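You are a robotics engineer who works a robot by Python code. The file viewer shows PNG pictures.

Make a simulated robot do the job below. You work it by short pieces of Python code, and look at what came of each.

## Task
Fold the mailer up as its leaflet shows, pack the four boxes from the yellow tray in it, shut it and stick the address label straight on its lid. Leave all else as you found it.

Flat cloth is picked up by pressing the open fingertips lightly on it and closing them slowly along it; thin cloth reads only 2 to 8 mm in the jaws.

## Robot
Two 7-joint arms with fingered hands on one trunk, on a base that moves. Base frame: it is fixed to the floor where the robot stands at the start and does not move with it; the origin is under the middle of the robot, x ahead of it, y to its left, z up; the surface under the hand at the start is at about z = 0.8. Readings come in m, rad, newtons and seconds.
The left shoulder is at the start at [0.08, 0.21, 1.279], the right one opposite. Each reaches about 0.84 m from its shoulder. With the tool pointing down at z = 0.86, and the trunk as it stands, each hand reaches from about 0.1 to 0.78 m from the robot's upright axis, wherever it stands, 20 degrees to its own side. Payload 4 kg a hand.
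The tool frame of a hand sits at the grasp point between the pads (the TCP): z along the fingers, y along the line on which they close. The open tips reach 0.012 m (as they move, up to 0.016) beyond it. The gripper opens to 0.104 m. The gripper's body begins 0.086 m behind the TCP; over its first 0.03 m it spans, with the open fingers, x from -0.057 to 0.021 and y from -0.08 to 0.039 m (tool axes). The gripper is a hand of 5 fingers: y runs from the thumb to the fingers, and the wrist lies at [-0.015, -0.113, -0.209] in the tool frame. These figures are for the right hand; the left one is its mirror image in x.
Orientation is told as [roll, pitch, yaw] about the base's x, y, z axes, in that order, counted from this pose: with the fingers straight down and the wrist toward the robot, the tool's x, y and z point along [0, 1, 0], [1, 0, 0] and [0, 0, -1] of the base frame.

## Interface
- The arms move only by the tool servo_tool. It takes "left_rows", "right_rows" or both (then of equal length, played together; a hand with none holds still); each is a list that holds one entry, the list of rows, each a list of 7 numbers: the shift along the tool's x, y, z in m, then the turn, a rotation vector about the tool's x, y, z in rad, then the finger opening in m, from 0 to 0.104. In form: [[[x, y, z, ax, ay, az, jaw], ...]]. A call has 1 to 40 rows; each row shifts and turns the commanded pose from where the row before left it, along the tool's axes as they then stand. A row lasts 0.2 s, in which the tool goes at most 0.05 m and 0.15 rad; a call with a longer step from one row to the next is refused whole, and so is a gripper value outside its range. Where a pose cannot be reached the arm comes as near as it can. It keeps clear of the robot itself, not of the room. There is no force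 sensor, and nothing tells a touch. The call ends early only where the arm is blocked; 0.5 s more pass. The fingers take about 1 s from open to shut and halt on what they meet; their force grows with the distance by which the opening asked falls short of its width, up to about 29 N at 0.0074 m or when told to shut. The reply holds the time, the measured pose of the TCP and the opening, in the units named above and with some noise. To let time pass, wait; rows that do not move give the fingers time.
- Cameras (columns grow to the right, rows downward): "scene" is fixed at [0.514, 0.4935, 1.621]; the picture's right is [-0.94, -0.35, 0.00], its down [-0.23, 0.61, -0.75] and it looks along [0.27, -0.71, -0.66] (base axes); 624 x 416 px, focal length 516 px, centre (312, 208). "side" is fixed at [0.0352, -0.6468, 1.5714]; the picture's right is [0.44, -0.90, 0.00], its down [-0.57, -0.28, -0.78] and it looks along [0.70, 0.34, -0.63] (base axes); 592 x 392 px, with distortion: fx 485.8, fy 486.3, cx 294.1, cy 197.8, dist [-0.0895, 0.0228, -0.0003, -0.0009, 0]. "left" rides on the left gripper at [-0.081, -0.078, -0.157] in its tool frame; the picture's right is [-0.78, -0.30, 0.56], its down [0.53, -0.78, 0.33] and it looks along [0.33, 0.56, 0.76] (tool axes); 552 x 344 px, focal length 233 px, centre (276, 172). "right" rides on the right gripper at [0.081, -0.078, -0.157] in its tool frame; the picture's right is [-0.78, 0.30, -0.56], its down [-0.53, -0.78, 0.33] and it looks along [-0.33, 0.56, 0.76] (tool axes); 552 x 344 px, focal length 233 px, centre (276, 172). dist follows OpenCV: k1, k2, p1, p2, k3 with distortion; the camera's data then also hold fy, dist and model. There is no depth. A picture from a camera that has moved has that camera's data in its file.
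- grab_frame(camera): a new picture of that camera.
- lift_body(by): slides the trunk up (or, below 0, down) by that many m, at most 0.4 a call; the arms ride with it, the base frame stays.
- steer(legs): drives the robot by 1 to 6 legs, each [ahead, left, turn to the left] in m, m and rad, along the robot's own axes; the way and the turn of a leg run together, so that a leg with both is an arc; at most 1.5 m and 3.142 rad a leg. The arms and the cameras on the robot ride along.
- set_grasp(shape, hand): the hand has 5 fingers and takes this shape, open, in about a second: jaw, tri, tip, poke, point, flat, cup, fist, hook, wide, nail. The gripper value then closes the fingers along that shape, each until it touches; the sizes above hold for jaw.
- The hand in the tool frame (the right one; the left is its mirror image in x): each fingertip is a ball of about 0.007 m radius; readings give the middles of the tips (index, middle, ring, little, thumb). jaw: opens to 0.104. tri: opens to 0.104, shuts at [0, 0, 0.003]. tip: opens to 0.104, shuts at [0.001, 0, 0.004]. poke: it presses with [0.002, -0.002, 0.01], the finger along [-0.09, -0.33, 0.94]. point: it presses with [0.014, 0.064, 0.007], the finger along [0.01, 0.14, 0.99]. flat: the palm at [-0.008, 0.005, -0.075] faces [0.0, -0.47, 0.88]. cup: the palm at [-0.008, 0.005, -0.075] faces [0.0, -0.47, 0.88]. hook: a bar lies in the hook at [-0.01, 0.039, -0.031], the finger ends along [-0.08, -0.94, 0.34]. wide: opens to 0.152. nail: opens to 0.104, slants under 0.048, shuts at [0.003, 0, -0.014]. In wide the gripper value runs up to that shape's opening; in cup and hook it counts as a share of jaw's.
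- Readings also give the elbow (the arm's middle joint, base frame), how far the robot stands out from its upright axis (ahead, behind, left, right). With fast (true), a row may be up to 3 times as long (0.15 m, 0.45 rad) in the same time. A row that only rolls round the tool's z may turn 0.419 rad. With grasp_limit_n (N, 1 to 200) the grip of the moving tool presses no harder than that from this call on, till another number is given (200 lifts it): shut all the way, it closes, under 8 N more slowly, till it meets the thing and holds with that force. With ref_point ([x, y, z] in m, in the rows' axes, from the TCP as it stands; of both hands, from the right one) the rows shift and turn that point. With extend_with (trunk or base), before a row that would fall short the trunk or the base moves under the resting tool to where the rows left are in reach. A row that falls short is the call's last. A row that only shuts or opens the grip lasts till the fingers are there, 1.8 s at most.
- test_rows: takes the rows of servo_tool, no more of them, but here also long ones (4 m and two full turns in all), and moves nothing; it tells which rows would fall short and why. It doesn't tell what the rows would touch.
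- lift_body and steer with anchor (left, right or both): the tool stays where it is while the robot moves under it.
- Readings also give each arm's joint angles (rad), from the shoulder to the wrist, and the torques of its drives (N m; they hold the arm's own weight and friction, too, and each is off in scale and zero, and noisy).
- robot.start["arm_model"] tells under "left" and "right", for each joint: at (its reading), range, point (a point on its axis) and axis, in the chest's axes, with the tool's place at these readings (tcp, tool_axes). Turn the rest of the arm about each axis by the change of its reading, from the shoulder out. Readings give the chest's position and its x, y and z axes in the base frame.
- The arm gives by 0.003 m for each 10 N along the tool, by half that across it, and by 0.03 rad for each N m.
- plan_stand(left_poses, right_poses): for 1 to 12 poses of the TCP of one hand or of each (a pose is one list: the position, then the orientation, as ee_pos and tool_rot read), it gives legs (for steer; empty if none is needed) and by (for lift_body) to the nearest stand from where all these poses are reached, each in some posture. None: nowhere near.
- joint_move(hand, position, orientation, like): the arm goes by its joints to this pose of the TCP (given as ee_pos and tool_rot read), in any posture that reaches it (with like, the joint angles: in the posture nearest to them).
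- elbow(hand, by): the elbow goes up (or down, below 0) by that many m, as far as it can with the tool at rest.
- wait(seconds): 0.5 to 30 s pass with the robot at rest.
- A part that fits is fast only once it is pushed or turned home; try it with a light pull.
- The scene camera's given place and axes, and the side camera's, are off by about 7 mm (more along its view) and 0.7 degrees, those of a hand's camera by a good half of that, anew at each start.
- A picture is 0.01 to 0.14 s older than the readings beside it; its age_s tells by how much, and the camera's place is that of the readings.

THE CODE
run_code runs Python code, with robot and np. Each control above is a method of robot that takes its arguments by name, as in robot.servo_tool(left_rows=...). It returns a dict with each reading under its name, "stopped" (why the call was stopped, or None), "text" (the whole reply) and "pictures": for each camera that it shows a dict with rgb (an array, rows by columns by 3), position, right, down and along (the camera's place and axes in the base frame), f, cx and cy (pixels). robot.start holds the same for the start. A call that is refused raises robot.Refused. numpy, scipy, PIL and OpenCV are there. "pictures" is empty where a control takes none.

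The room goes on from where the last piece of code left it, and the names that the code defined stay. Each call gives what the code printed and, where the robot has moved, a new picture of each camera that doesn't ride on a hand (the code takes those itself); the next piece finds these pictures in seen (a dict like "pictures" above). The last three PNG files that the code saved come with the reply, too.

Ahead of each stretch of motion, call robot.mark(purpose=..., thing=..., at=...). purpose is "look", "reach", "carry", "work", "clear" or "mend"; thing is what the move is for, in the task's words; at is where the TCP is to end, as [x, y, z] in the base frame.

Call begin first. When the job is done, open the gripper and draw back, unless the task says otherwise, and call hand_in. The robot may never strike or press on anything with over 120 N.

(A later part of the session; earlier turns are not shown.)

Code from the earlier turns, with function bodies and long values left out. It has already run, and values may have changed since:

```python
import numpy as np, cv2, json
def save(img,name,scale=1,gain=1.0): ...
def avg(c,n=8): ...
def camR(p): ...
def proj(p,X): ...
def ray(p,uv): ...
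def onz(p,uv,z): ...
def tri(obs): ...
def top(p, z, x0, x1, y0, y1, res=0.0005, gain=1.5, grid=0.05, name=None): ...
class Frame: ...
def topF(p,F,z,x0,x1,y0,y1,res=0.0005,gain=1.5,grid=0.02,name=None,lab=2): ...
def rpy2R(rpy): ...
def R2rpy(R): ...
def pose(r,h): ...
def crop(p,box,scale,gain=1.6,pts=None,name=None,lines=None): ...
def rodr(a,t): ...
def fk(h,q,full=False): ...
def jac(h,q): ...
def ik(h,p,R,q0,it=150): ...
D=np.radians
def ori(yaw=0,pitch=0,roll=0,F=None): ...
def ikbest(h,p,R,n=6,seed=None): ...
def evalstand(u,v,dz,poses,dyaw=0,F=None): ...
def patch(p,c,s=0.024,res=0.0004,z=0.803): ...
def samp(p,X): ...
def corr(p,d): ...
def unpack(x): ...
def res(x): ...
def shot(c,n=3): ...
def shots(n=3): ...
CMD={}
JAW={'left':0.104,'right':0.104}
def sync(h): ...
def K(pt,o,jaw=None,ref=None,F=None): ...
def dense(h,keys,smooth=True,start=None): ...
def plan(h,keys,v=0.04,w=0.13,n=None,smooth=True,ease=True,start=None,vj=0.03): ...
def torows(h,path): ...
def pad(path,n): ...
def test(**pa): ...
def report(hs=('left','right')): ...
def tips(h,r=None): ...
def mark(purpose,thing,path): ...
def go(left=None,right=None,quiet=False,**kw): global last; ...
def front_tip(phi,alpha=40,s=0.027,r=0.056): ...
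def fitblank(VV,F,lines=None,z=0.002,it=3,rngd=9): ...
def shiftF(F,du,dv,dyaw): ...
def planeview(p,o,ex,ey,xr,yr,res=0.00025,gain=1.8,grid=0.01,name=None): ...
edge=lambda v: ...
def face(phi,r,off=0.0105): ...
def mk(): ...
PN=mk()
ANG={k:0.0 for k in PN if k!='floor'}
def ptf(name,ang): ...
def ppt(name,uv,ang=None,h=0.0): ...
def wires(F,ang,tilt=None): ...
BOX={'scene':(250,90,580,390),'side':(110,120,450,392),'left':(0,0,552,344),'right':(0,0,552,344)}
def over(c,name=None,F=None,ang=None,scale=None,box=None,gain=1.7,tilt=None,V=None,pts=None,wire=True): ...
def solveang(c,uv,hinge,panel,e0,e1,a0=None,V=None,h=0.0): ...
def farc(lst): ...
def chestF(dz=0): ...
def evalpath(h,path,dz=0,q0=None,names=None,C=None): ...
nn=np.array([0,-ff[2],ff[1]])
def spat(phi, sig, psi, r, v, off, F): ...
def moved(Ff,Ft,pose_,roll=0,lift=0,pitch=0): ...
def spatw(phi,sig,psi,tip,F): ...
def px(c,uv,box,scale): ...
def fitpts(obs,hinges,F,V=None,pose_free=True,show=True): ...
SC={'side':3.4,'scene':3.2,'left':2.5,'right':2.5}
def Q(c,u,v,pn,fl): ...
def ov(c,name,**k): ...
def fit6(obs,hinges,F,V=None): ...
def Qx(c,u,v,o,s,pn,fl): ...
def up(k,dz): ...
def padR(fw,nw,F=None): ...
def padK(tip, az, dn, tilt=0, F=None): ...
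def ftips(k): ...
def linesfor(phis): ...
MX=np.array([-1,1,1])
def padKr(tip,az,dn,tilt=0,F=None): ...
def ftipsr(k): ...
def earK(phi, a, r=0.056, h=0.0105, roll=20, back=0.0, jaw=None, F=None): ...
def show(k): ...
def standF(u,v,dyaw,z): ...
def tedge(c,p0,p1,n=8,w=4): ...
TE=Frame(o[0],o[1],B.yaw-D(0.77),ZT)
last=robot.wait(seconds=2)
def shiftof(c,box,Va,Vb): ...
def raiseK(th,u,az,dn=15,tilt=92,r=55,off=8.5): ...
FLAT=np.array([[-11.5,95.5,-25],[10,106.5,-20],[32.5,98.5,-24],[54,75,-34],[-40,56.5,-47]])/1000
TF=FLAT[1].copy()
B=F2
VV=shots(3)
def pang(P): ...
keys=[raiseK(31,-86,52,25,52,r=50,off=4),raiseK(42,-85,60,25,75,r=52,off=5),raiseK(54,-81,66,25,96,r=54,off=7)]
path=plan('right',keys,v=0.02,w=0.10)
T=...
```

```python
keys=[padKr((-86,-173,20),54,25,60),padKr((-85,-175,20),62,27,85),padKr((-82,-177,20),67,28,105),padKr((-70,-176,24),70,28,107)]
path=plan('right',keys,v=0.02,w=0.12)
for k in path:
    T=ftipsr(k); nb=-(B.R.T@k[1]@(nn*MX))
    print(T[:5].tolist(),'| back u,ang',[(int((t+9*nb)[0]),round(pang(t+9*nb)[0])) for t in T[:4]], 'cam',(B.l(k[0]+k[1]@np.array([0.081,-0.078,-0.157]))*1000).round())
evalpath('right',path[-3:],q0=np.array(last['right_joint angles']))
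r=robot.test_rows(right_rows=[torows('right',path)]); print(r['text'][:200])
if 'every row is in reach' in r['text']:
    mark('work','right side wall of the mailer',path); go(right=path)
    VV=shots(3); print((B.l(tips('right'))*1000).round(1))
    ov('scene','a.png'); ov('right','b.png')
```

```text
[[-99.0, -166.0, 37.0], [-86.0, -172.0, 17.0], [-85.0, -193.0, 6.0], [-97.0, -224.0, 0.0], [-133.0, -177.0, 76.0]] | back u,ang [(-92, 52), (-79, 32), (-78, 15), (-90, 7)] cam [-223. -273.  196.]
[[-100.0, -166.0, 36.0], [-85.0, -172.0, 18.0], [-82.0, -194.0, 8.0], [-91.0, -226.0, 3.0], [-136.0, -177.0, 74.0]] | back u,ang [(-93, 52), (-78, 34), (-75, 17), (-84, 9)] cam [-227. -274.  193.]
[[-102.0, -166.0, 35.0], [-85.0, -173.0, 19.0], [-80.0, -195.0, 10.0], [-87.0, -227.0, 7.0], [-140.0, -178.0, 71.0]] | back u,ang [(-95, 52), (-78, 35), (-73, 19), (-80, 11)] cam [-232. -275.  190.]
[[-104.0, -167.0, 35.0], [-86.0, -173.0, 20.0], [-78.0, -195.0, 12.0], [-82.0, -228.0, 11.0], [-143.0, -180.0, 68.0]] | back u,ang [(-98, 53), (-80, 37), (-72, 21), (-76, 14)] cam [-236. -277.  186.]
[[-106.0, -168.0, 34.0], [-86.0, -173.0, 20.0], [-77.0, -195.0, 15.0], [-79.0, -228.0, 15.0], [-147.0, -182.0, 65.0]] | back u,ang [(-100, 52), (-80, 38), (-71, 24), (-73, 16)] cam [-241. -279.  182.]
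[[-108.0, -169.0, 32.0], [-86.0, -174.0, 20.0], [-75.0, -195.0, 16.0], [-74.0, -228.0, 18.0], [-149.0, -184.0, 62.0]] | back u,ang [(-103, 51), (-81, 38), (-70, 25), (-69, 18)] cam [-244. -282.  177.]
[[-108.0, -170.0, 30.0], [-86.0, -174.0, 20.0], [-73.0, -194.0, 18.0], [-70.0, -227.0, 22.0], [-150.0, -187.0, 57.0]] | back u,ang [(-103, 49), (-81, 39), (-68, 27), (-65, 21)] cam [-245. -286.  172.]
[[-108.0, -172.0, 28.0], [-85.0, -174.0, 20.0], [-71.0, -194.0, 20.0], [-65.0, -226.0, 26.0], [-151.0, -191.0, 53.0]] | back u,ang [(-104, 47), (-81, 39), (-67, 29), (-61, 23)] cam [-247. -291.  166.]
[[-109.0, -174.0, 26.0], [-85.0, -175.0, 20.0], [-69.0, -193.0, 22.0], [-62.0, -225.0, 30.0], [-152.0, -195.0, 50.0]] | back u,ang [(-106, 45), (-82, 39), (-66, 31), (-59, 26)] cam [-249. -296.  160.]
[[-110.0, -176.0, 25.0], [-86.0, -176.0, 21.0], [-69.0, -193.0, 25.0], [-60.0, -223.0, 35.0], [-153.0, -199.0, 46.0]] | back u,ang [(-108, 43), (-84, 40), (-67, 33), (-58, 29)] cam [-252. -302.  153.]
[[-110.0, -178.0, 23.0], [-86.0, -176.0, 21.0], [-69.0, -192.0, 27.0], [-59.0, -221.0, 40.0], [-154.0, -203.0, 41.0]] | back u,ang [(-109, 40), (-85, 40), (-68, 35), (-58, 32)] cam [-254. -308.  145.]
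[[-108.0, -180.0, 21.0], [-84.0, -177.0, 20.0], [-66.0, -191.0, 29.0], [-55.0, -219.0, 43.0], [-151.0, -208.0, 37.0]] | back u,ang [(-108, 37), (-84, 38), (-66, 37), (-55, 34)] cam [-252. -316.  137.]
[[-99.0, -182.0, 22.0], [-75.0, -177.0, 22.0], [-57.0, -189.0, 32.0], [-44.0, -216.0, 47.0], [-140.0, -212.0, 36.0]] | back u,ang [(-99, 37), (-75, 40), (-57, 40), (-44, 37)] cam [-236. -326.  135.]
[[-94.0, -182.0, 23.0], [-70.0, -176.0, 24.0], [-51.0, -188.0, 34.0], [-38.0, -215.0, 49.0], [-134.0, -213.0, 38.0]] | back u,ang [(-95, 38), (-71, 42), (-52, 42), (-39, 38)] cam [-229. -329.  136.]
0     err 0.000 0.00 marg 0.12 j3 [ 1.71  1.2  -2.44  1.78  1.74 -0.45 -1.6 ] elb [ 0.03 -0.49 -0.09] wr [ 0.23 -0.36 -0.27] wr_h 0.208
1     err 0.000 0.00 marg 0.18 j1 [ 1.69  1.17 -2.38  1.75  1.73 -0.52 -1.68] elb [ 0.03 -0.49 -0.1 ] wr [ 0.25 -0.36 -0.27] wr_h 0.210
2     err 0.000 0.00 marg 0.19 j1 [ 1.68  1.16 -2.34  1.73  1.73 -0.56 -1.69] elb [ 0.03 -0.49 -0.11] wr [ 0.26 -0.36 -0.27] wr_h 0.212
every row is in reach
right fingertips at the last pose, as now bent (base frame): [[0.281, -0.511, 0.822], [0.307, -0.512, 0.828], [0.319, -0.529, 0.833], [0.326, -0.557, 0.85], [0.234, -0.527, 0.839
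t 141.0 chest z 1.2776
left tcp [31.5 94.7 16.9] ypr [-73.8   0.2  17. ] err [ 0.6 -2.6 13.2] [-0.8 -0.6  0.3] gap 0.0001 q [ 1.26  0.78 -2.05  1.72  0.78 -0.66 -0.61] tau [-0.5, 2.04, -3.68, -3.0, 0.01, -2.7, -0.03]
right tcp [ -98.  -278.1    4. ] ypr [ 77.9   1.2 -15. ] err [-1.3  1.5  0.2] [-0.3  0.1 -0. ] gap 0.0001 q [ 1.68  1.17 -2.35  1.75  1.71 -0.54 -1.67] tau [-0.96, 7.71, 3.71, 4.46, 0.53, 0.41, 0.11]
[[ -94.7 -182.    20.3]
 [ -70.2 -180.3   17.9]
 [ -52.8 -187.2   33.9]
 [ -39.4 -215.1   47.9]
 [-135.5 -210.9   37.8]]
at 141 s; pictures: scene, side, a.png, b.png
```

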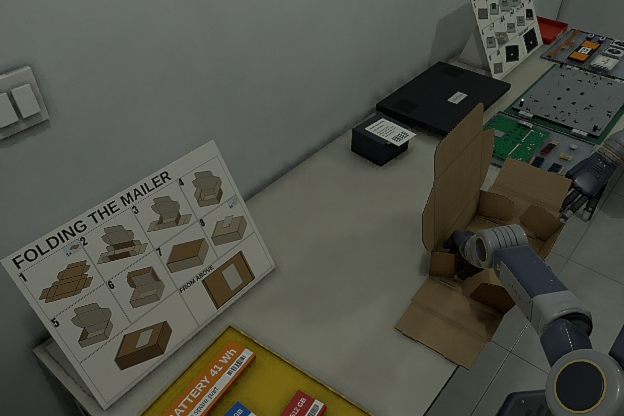

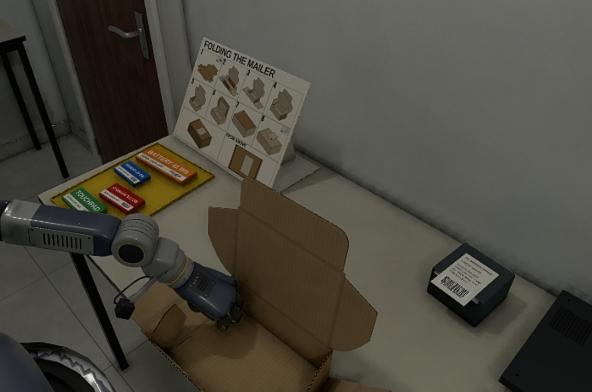

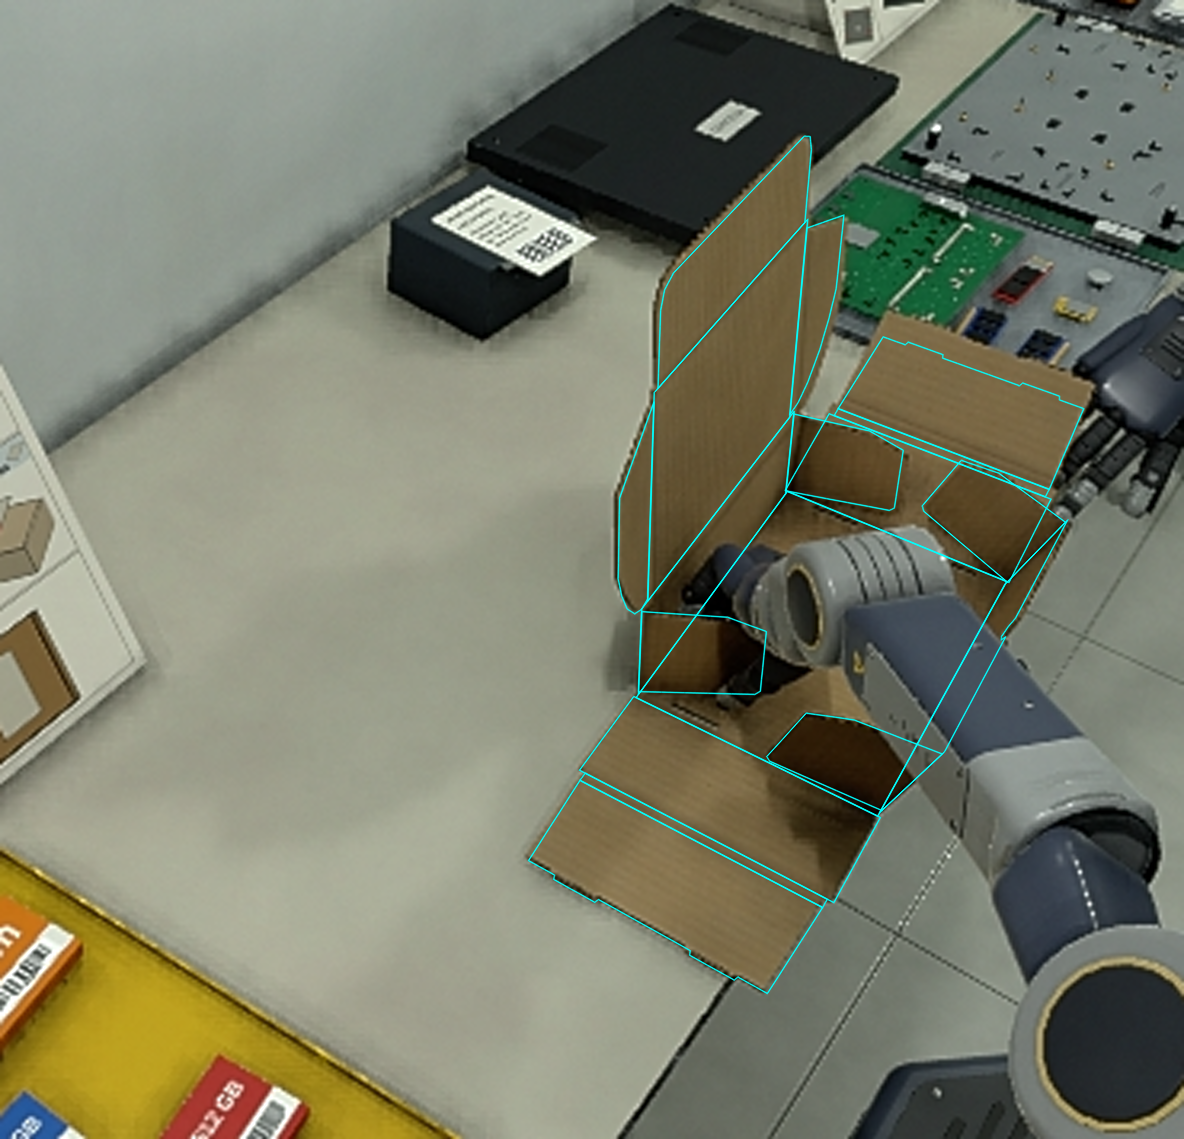

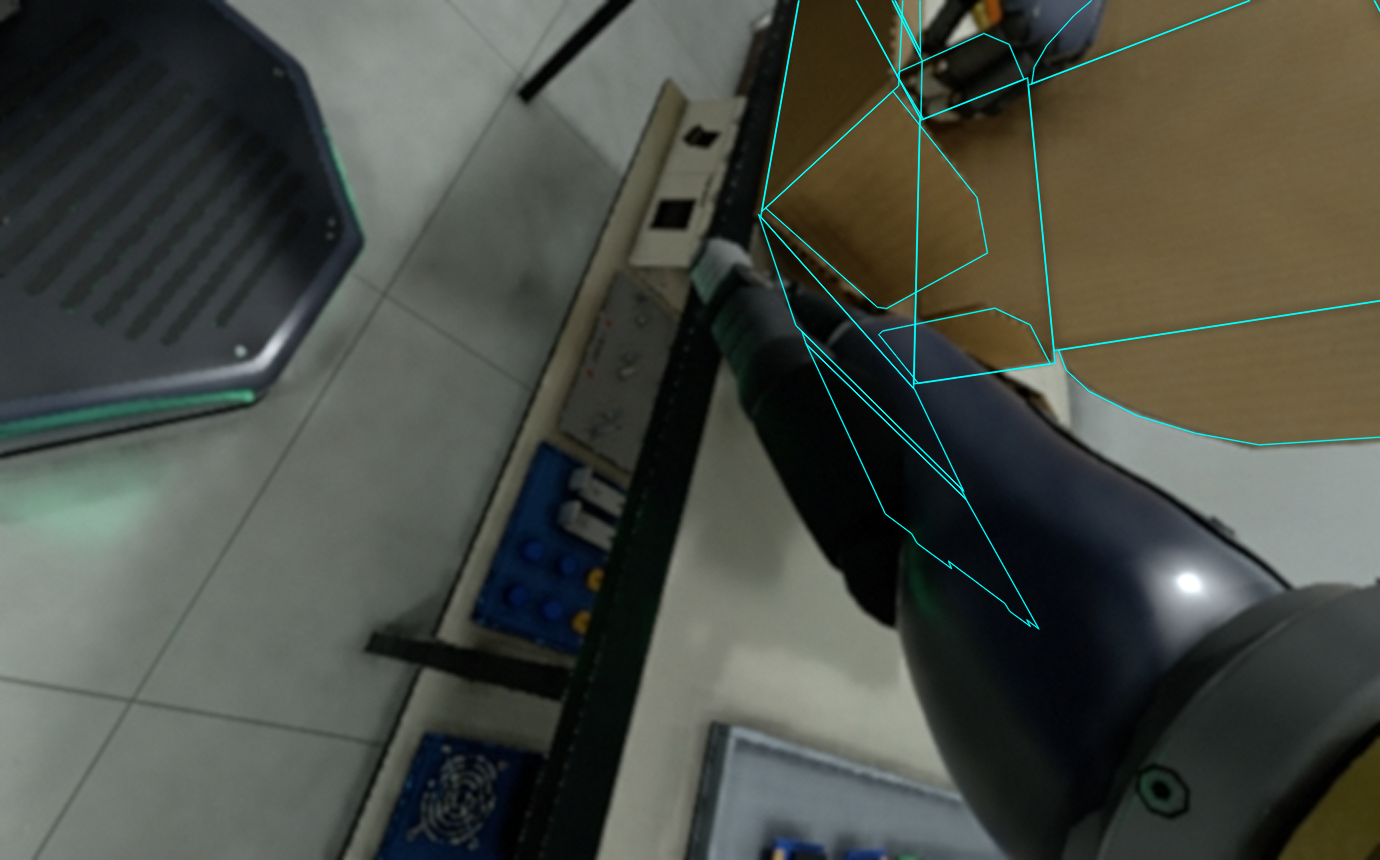

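```python
def tipK(th,r,u,ypr,off=8.5,ref=TF*MX,jaw=None,s=-1):
    t=D(th); return K(np.array([u,s*(125.7+r*np.cos(t)+off*np.sin(t)),1.5+r*np.sin(t)-off*np.cos(t)])/1000,ypr,ref=ref,jaw=jaw)
keys=[tipK(48,72,-64,(80,-6,-9)),tipK(62,98,-48,(83,-16,-3)),tipK(76,118,-33,(85,-24,0)),tipK(88,128,-26,(86,-30,0))]
path=plan('right',keys,v=0.028,w=0.12)
for k in path:
    T=ftipsr(k); print(T[:5].tolist(),'cam',(B.l(k[0]+k[1]@np.array([0.081,-0.078,-0.157]))*1000).round())
evalpath('right',path,q0=np.array(last['right_joint angles']))
r=robot.test_rows(right_rows=[torows('right',path)]); print(r['text'][:100])
JT=np.array([[0.006,0.059,0.003],[-0.011,0.059,0.004],[-0.028,0.06,0],[-0.043,0.057,-0.019],[0,-0.06,0.002]])
k=path[-1]; print('jaw tips',(B.l(k[0]+JT@k[1].T)*1000).round())
```

```text
[[-92.0, -185.0, 34.0], [-68.0, -178.0, 34.0], [-49.0, -191.0, 43.0], [-35.0, -218.0, 56.0], [-131.0, -217.0, 48.0]] cam [-221. -340.  143.]
[[-87.0, -187.0, 53.0], [-63.0, -180.0, 52.0], [-43.0, -193.0, 58.0], [-28.0, -220.0, 68.0], [-125.0, -222.0, 65.0]] cam [-205. -356.  152.]
[[-79.0, -188.0, 71.0], [-56.0, -180.0, 70.0], [-35.0, -192.0, 74.0], [-18.0, -220.0, 81.0], [-115.0, -225.0, 82.0]] cam [-187. -370.  157.]
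[[-68.0, -187.0, 90.0], [-45.0, -178.0, 89.0], [-24.0, -190.0, 92.0], [-6.0, -218.0, 95.0], [-102.0, -227.0, 98.0]] cam [-166. -382.  161.]
[[-57.0, -175.0, 111.0], [-35.0, -165.0, 111.0], [-13.0, -176.0, 111.0], [6.0, -204.0, 111.0], [-90.0, -217.0, 116.0]] cam [-146. -379.  165.]
[[-50.0, -157.0, 125.0], [-28.0, -147.0, 126.0], [-6.0, -158.0, 125.0], [14.0, -184.0, 123.0], [-82.0, -200.0, 126.0]] cam [-135. -367.  159.]
[[-48.0, -149.0, 128.0], [-26.0, -139.0, 129.0], [-4.0, -149.0, 129.0], [16.0, -176.0, 125.0], [-80.0, -192.0, 128.0]] cam [-133. -360.  156.]
0     err 0.000 0.00 marg 0.17 j1 [ 1.7   1.12 -2.26  1.69  1.8  -0.7  -1.76] elb [ 0.03 -0.48 -0.12] wr [ 0.27 -0.38 -0.26] wr_h 0.213
1     err 0.000 0.00 marg 0.16 j1 [ 1.71  1.03 -2.13  1.6   1.84 -0.93 -1.8 ] elb [ 0.02 -0.47 -0.14] wr [ 0.29 -0.4  -0.26] wr_h 0.213
2     err 0.000 0.00 marg 0.18 j1 [ 1.69  0.92 -1.96  1.49  1.83 -1.17 -1.81] elb [ 0.03 -0.45 -0.18] wr [ 0.32 -0.41 -0.27] wr_h 0.209
3     err 0.000 0.00 marg 0.25 j1 [ 1.62  0.79 -1.76  1.38  1.78 -1.39 -1.82] elb [ 0.05 -0.42 -0.21] wr [ 0.34 -0.42 -0.27] wr_h 0.204
4     err 0.000 0.00 marg 0.35 j1 [ 1.52  0.71 -1.61  1.3   1.78 -1.52 -1.8 ] elb [ 0.07 -0.41 -0.23] wr [ 0.36 -0.42 -0.28] wr_h 0.199
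5     err 0.000 0.00 marg 0.42 j1 [ 1.45  0.65 -1.53  1.26  1.8  -1.56 -1.81] elb [ 0.08 -0.39 -0.24] wr [ 0.38 -0.41 -0.29] wr_h 0.188
6     err 0.000 0.00 marg 0.43 j1 [ 1.44  0.62 -1.51  1.25  1.8  -1.57 -1.82] elb [ 0.08 -0.38 -0.24] wr [ 0.38 -0.4  -0.29] wr_h 0.183
every row is in reach
right fingertips at the last pose, as now bent (base frame): [[0.335, -0.488, 
jaw tips [[ -44. -167.   85.]
 [ -27. -168.   85.]
 [ -10. -170.   89.]
 [   4. -183.  104.]
 [ -45. -271.   27.]]
at 141 s; pictures: scene, side
```

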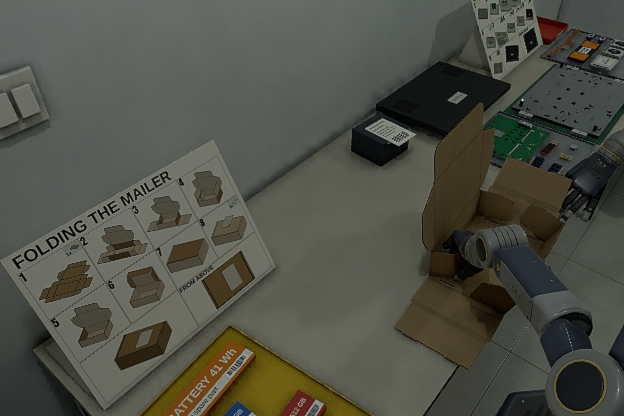

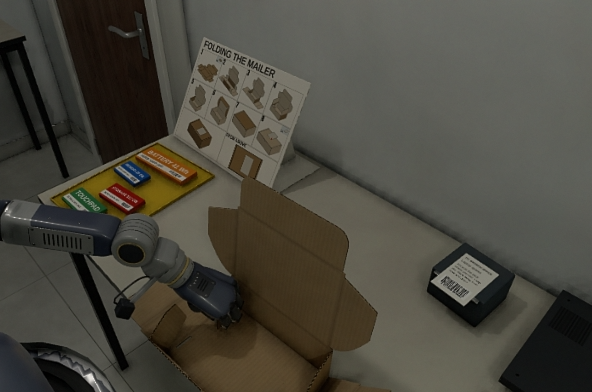

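```python
keys=[tipK(48,72,-66,(85,-6,-14)),tipK(62,98,-50,(91,-16,-10)),tipK(76,118,-34,(90,-24,-4)),tipK(88,128,-26,(88,-30,0))]
path=plan('right',keys,v=0.022,w=0.12)
for k in path:
    T=ftipsr(k); print(T[:5].tolist())
r=robot.test_rows(right_rows=[torows('right',path)]); print(r['text'][:60])
if 'every row is in reach' in r['text']:
    mark('work','right side wall of the mailer',path); go(right=path)
    VV=shots(3); print((B.l(tips('right'))*1000).round(1))
    ANG.update(outR=75,inR=12,spR=12,efR=84,ebR=84)
    ov('scene','a.png'); ov('right','b.png'); ov('left','c.png')
```

```text
[[-93.0, -186.0, 32.0], [-69.0, -178.0, 33.0], [-50.0, -190.0, 42.0], [-36.0, -216.0, 57.0], [-132.0, -219.0, 45.0]]
[[-89.0, -189.0, 48.0], [-66.0, -180.0, 49.0], [-46.0, -191.0, 58.0], [-30.0, -217.0, 70.0], [-125.0, -226.0, 58.0]]
[[-82.0, -189.0, 64.0], [-60.0, -179.0, 66.0], [-39.0, -189.0, 73.0], [-21.0, -215.0, 83.0], [-116.0, -230.0, 72.0]]
[[-73.0, -190.0, 81.0], [-51.0, -179.0, 83.0], [-29.0, -189.0, 88.0], [-9.0, -215.0, 95.0], [-104.0, -233.0, 86.0]]
[[-62.0, -184.0, 100.0], [-40.0, -172.0, 102.0], [-18.0, -182.0, 105.0], [2.0, -208.0, 109.0], [-92.0, -227.0, 104.0]]
[[-54.0, -171.0, 115.0], [-32.0, -160.0, 117.0], [-10.0, -169.0, 118.0], [11.0, -195.0, 118.0], [-84.0, -215.0, 117.0]]
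[[-49.0, -156.0, 126.0], [-27.0, -145.0, 127.0], [-5.0, -155.0, 127.0], [16.0, -181.0, 124.0], [-79.0, -200.0, 126.0]]
[[-48.0, -150.0, 128.0], [-26.0, -139.0, 129.0], [-4.0, -148.0, 129.0], [17.0, -174.0, 125.0], [-78.0, -194.0, 128.0]]
every row is in reach
right fingertips at the last pose, as 
t 143.9 chest z 1.2781
left tcp [31.5 94.7 16.9] ypr [-73.8   0.2  17. ] err [ 0.6 -2.6 13.2] [-0.8 -0.6  0.3] gap 0.0001 q [ 1.26  0.78 -2.05  1.72  0.78 -0.66 -0.61] tau [-0.38, 2.39, -3.91, -2.94, -0.04, -2.66, -0.03]
right tcp [ -39.5 -221.5   58.5] ypr [ 87.8 -30.2   0.1] err [-0.6 -1.  -0.1] [ 0.2  0.1 -0.2] gap 0.0001 q [ 1.33  0.98 -1.94  1.23  2.33 -1.29 -1.99] tau [-0.71, 8.39, 4.0, 3.29, 1.04, -0.58, 0.0]
[[ -48.3 -150.9  124.6]
 [ -24.9 -139.2  137.5]
 [  -4.8 -150.6  123.2]
 [  17.2 -176.4  123.5]
 [ -78.3 -194.2  127.8]]
at 144 s; pictures: scene, side, a.png, b.png, c.png
```

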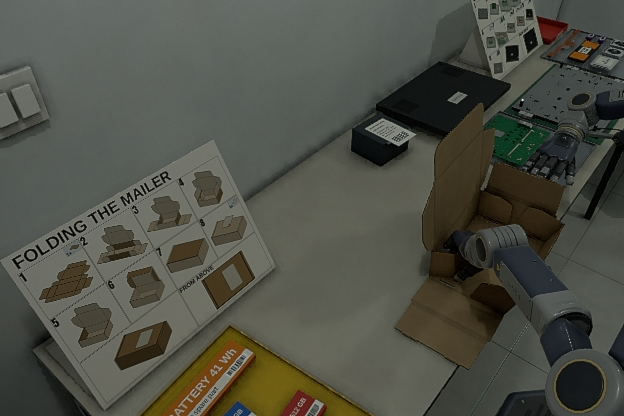

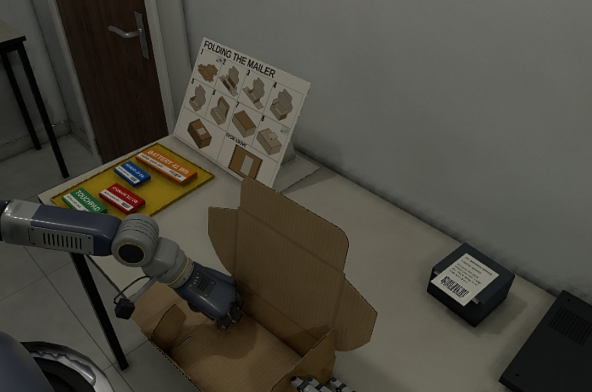

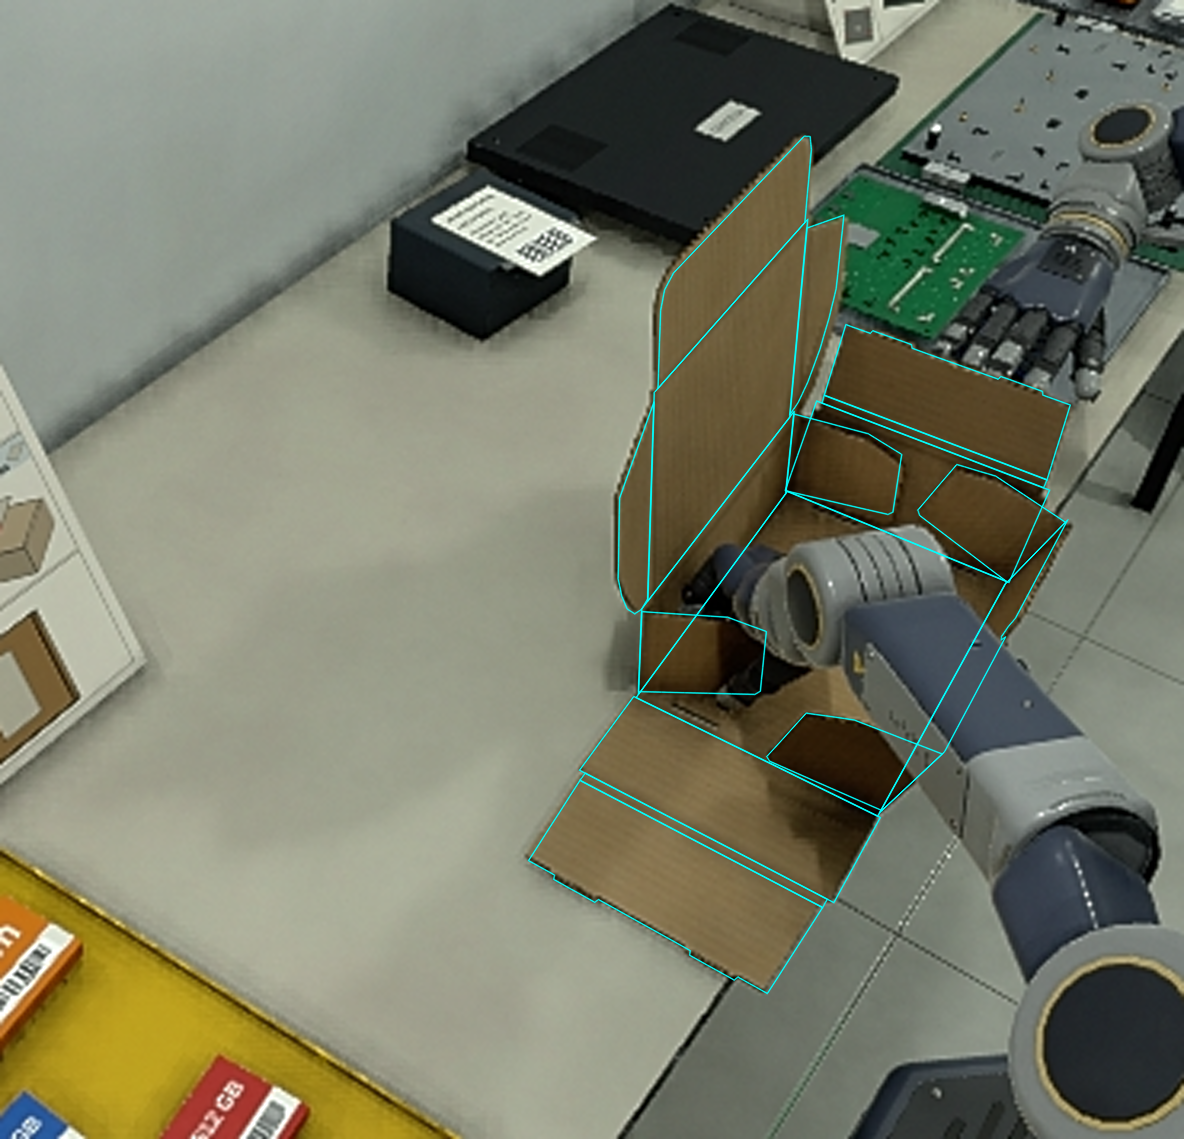

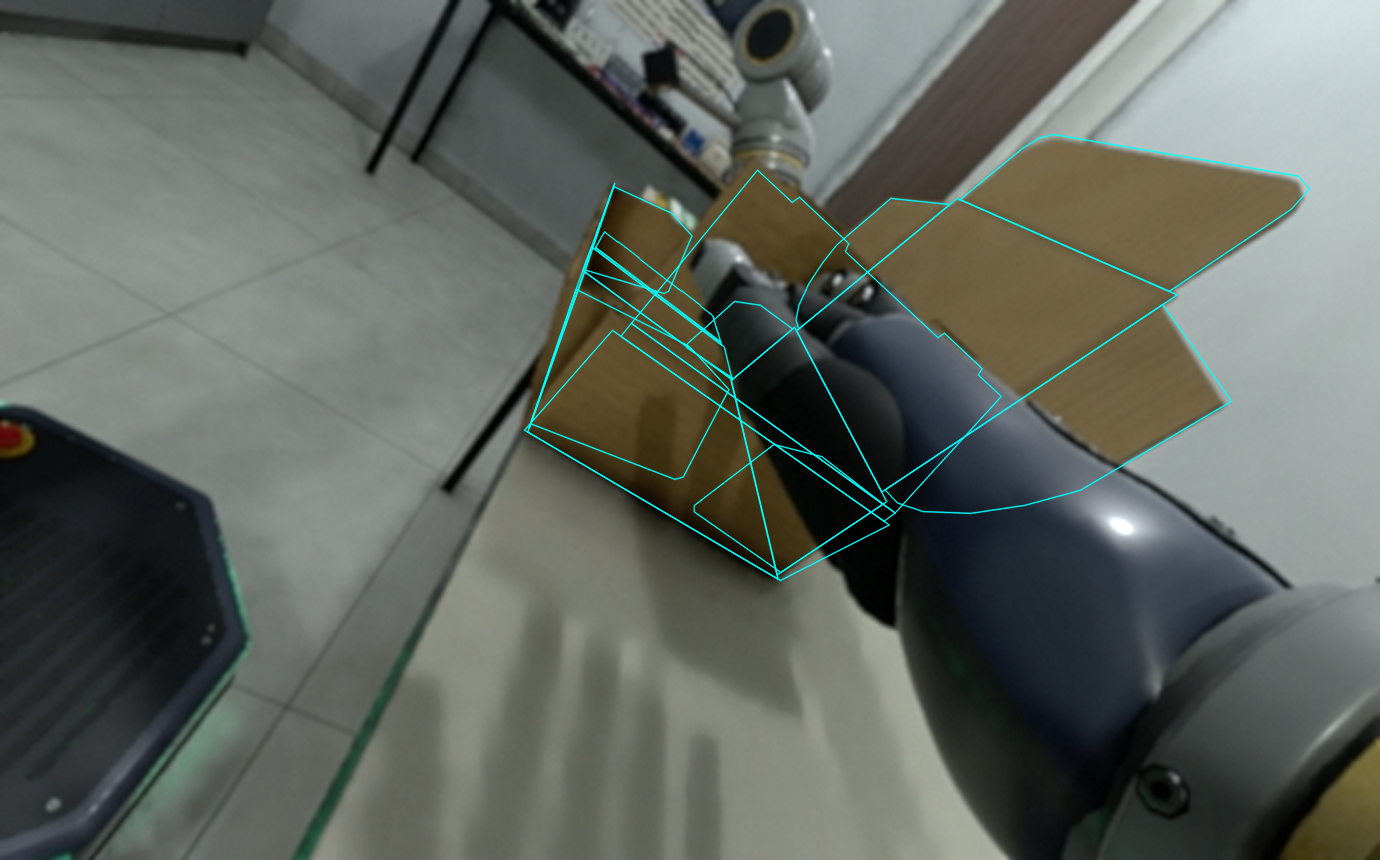

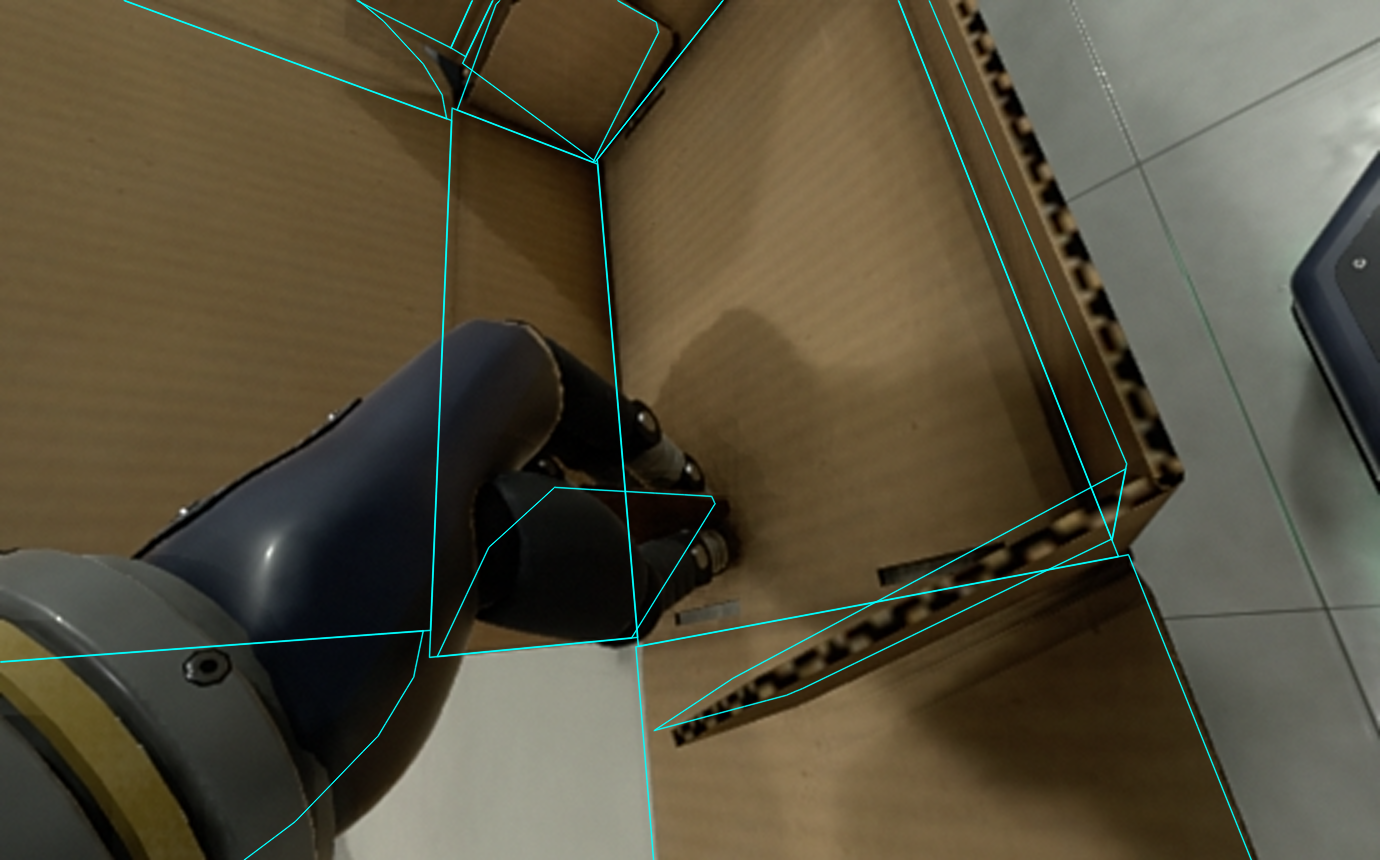

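```python
crop(VV['scene'],(465,145,585,265),10,2.4,lines=wires(B,ANG),name='a.png')
crop(VV['scene'],(465,145,585,265),10,3.2,name='b.png')
crop(VV['right'],(190,40,400,250),5.5,2.4,name='c.png')
```

```text
at 144 s; pictures: a.png, b.png, c.png
```

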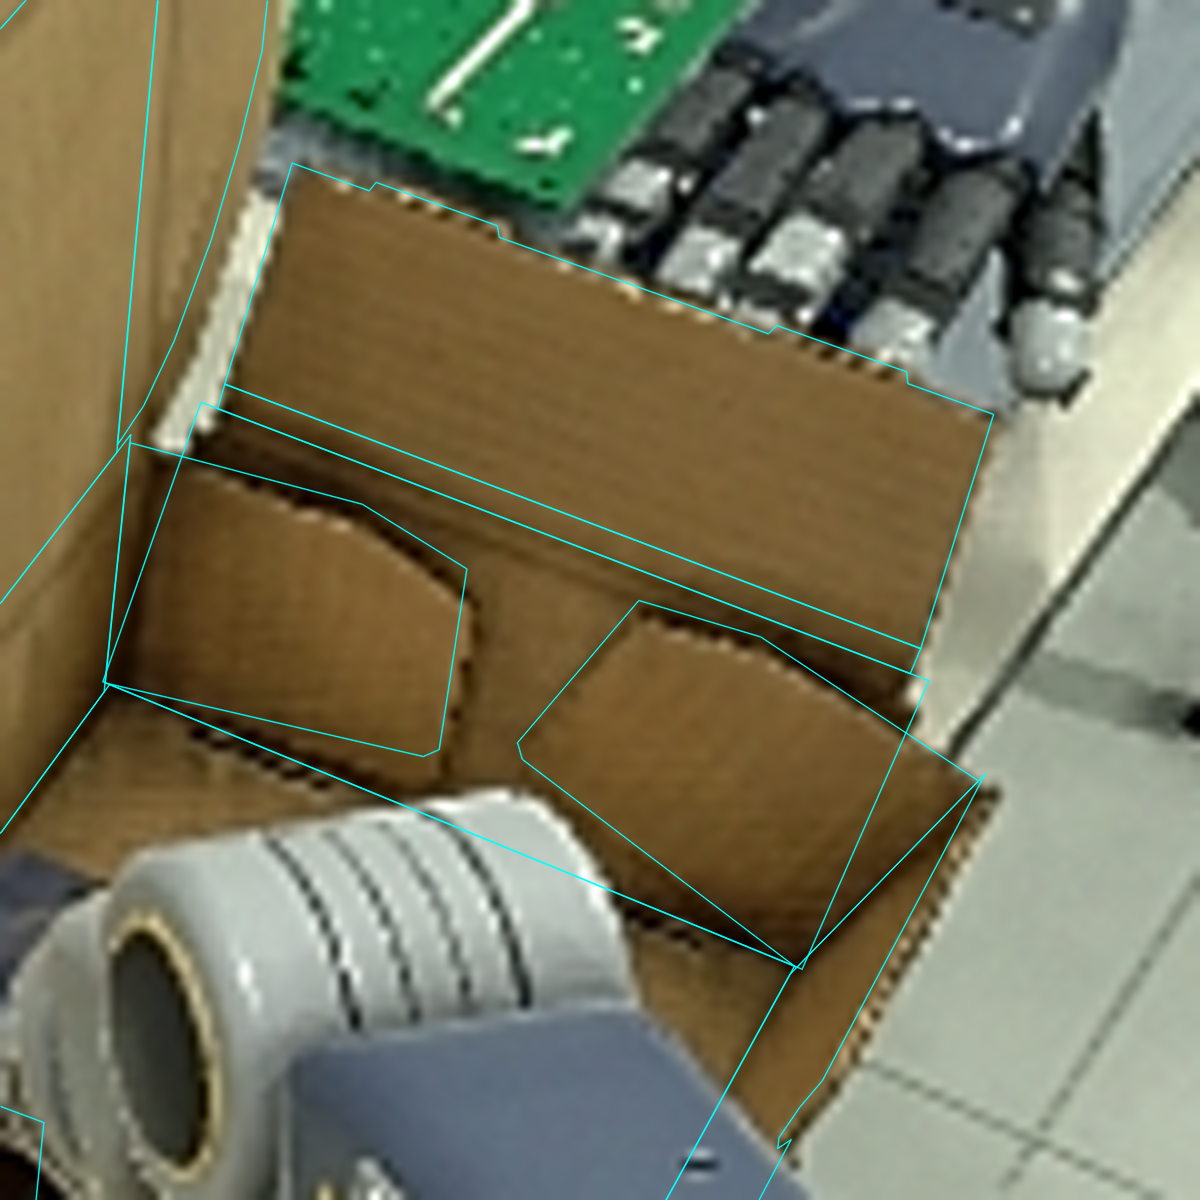

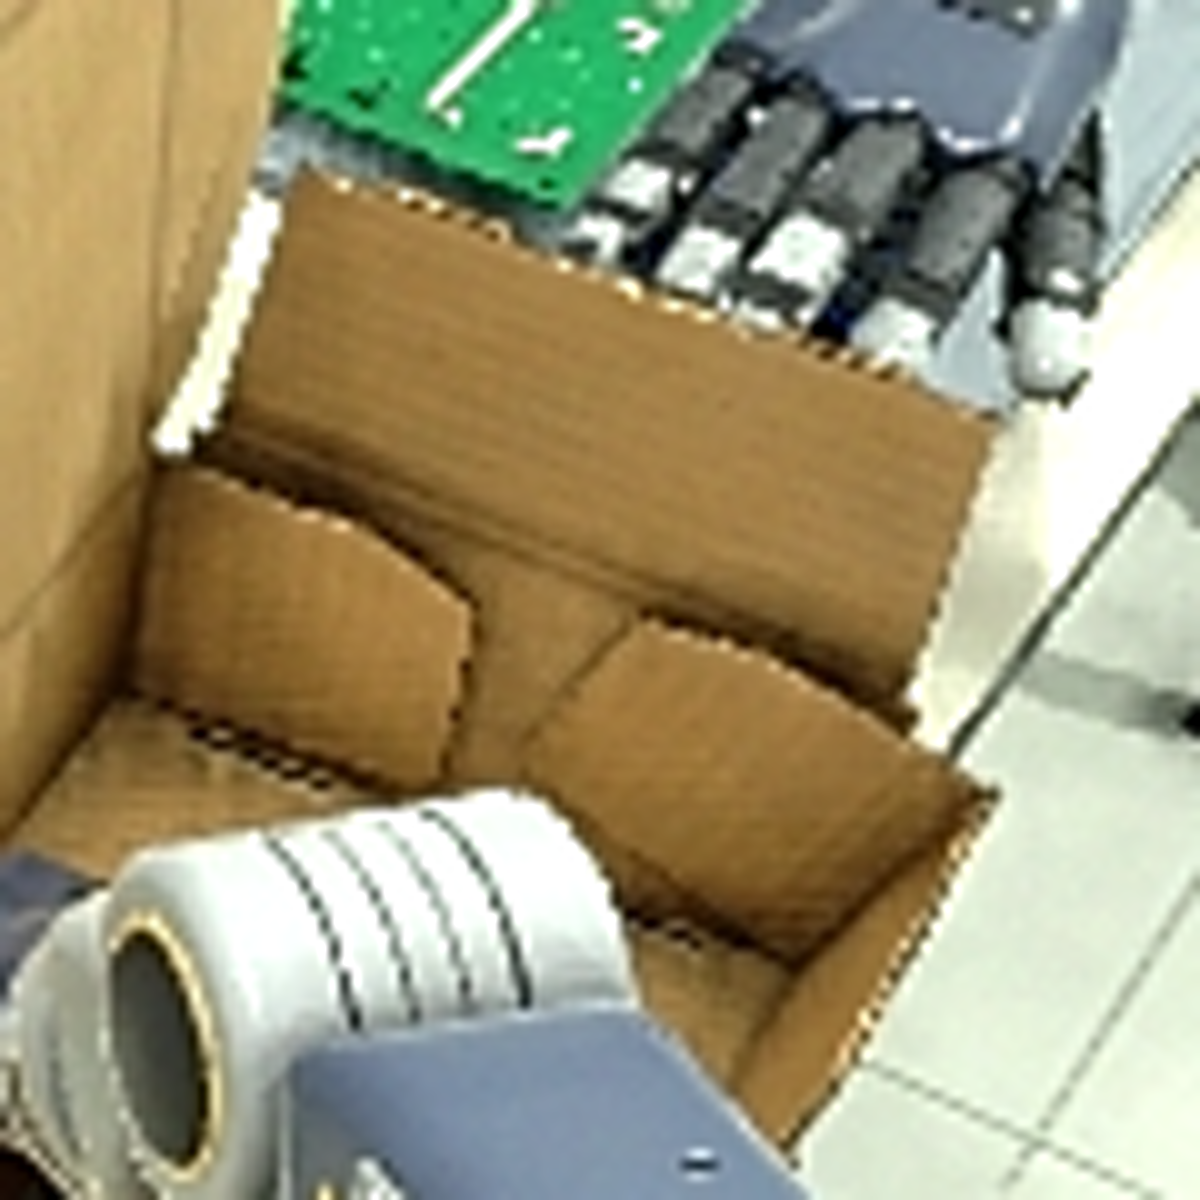

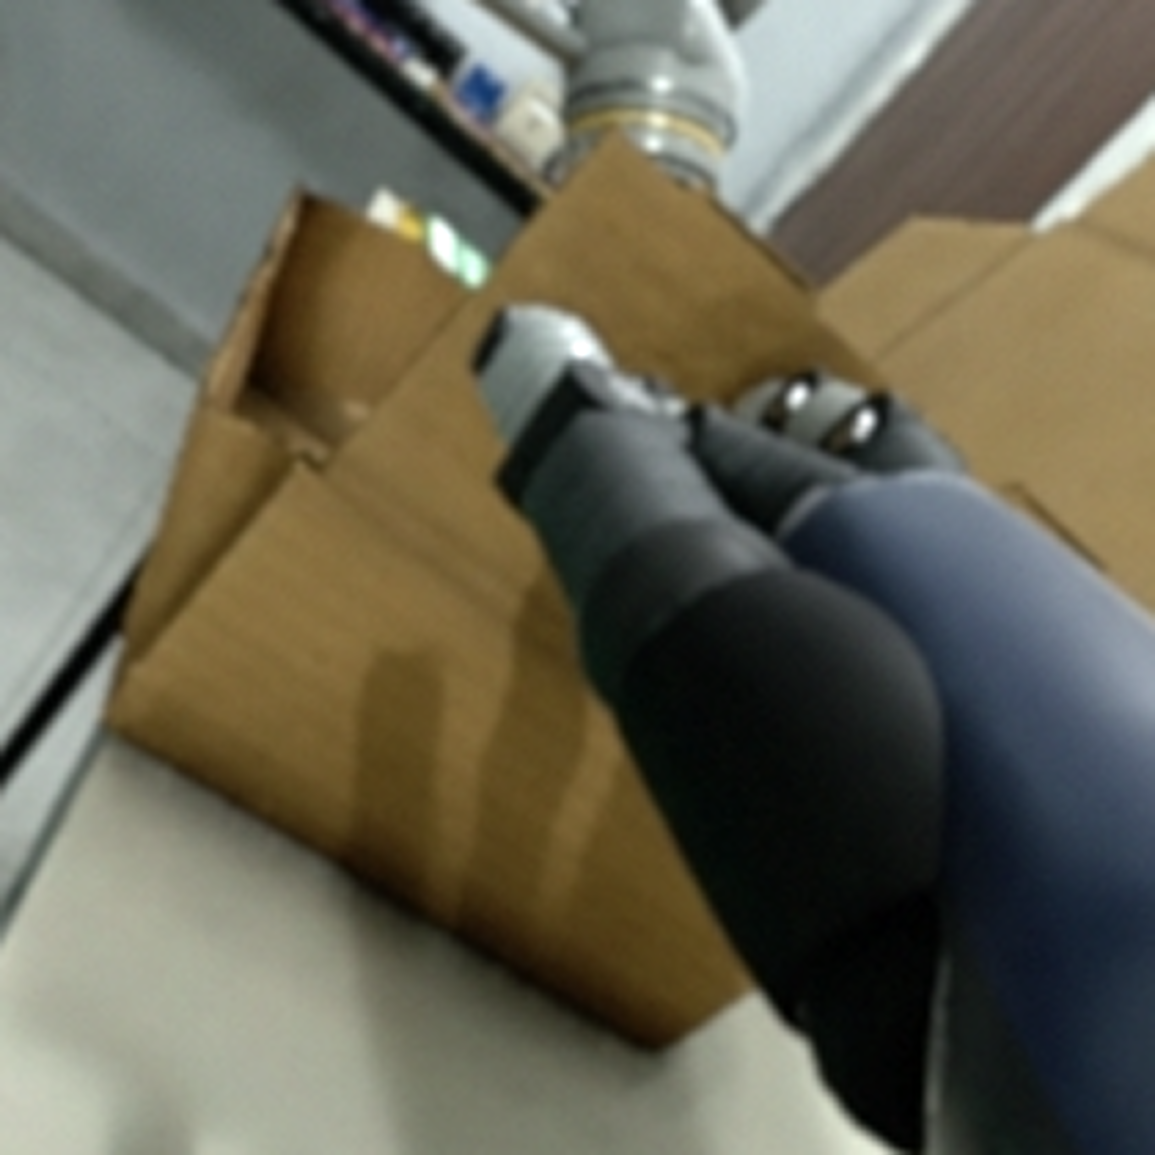

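```python
o1=(465,145); o2=(190,40)
obs=[Qx('scene',797,968,o1,10,'floor',(-81.3,-124)),Qx('scene',118,700,o1,10,'floor',(81.3,-124)),
Qx('right',106,722,o2,5.5,'outR',(-83,-125.7)),Qx('right',655,1050,o2,5.5,'outR',(83,-125.7)),
Qx('right',618,127,o2,5.5,'inR',(-75.5,-280)),Qx('scene',300,172,o1,10,'inR',(75.5,-280)),Qx('scene',1000,425,o1,10,'inR',(-75.5,-280)),
Qx('right',298,462,o2,5.5,'outR',(-83,-201.2)),Qx('scene',918,712,o1,10,'outR',(-83,-201.2)),
Qx('scene',998,793,o1,10,'front',(-156.5,-122.4)),Qx('right',205,400,o2,5.5,'front',(-156.5,-122.4)),Qx('right',300,185,o2,5.5,'front',(-156.5,122.4)),
Q('scene',528,860,'inL',(75.5,280)),Q('scene',768,992,'inL',(-75.5,280)),
Qx('scene',643,612,o1,10,'efR',(-139,-199.2)),Qx('scene',765,655,o1,10,'efR',(-150.5,-175)),Qx('scene',475,603,o1,10,'ebR',(139,-199.2)),Qx('scene',355,520,o1,10,'ebR',(150.5,-175))]
B2=fitpts(obs,['outR','inR','spR','front','efR','ebR','back'],B)
B=B2
robot.mark(purpose='reach',thing='inner panel of the right side wall',at=[round(float(a),4) for a in CMD['right'][0]])
last=robot.set_grasp(shape='jaw',hand='right'); JAW['right']=0.104; report(); print((B.l(tips('right'))*1000).round(1))
VV=shots(3); ov('scene','a.png'); ov('right','b.png')
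```

```text
shift [-1.4  0.1] -0.26 {'outR': 85.2, 'inR': 25.4, 'spR': -16.1, 'front': 73.1, 'efR': 88.9, 'ebR': 90.9, 'back': 83.2} res [0.7 0.9 1.1 1.9 0.2 0.6 0.3 1.2 0.4 1.  1.3 1.2 0.2 0.6 0.5 0.5 1.  1. ]
left tcp [32.5 94.7 16.9] ypr [-73.5   0.2  17. ] err [ 0.6 -2.6 13.2] [-0.8 -0.6  0.3] gap 0.0001 q [ 1.26  0.78 -2.05  1.72  0.78 -0.66 -0.61] tau [-0.24, 2.44, -3.71, -3.18, -0.01, -2.68, -0.08]
right tcp [ -37.5 -221.9   58.2] ypr [ 88.1 -30.    0. ] err [-1.1 -1.1 -0.4] [ 0.  -0.  -0.2] gap 0.0971 q [ 1.33  0.98 -1.94  1.23  2.32 -1.29 -1.99] tau [-0.74, 9.43, 4.14, 3.59, 1.01, -0.43, 0.04]
[[ -41.7 -169.4   86.2]
 [ -24.6 -167.7   85.7]
 [  -7.8 -167.7   91.3]
 [   9.1 -181.7  106.6]
 [ -46.8 -265.5   28.3]]
at 145 s; pictures: scene, side, a.png, b.png
```

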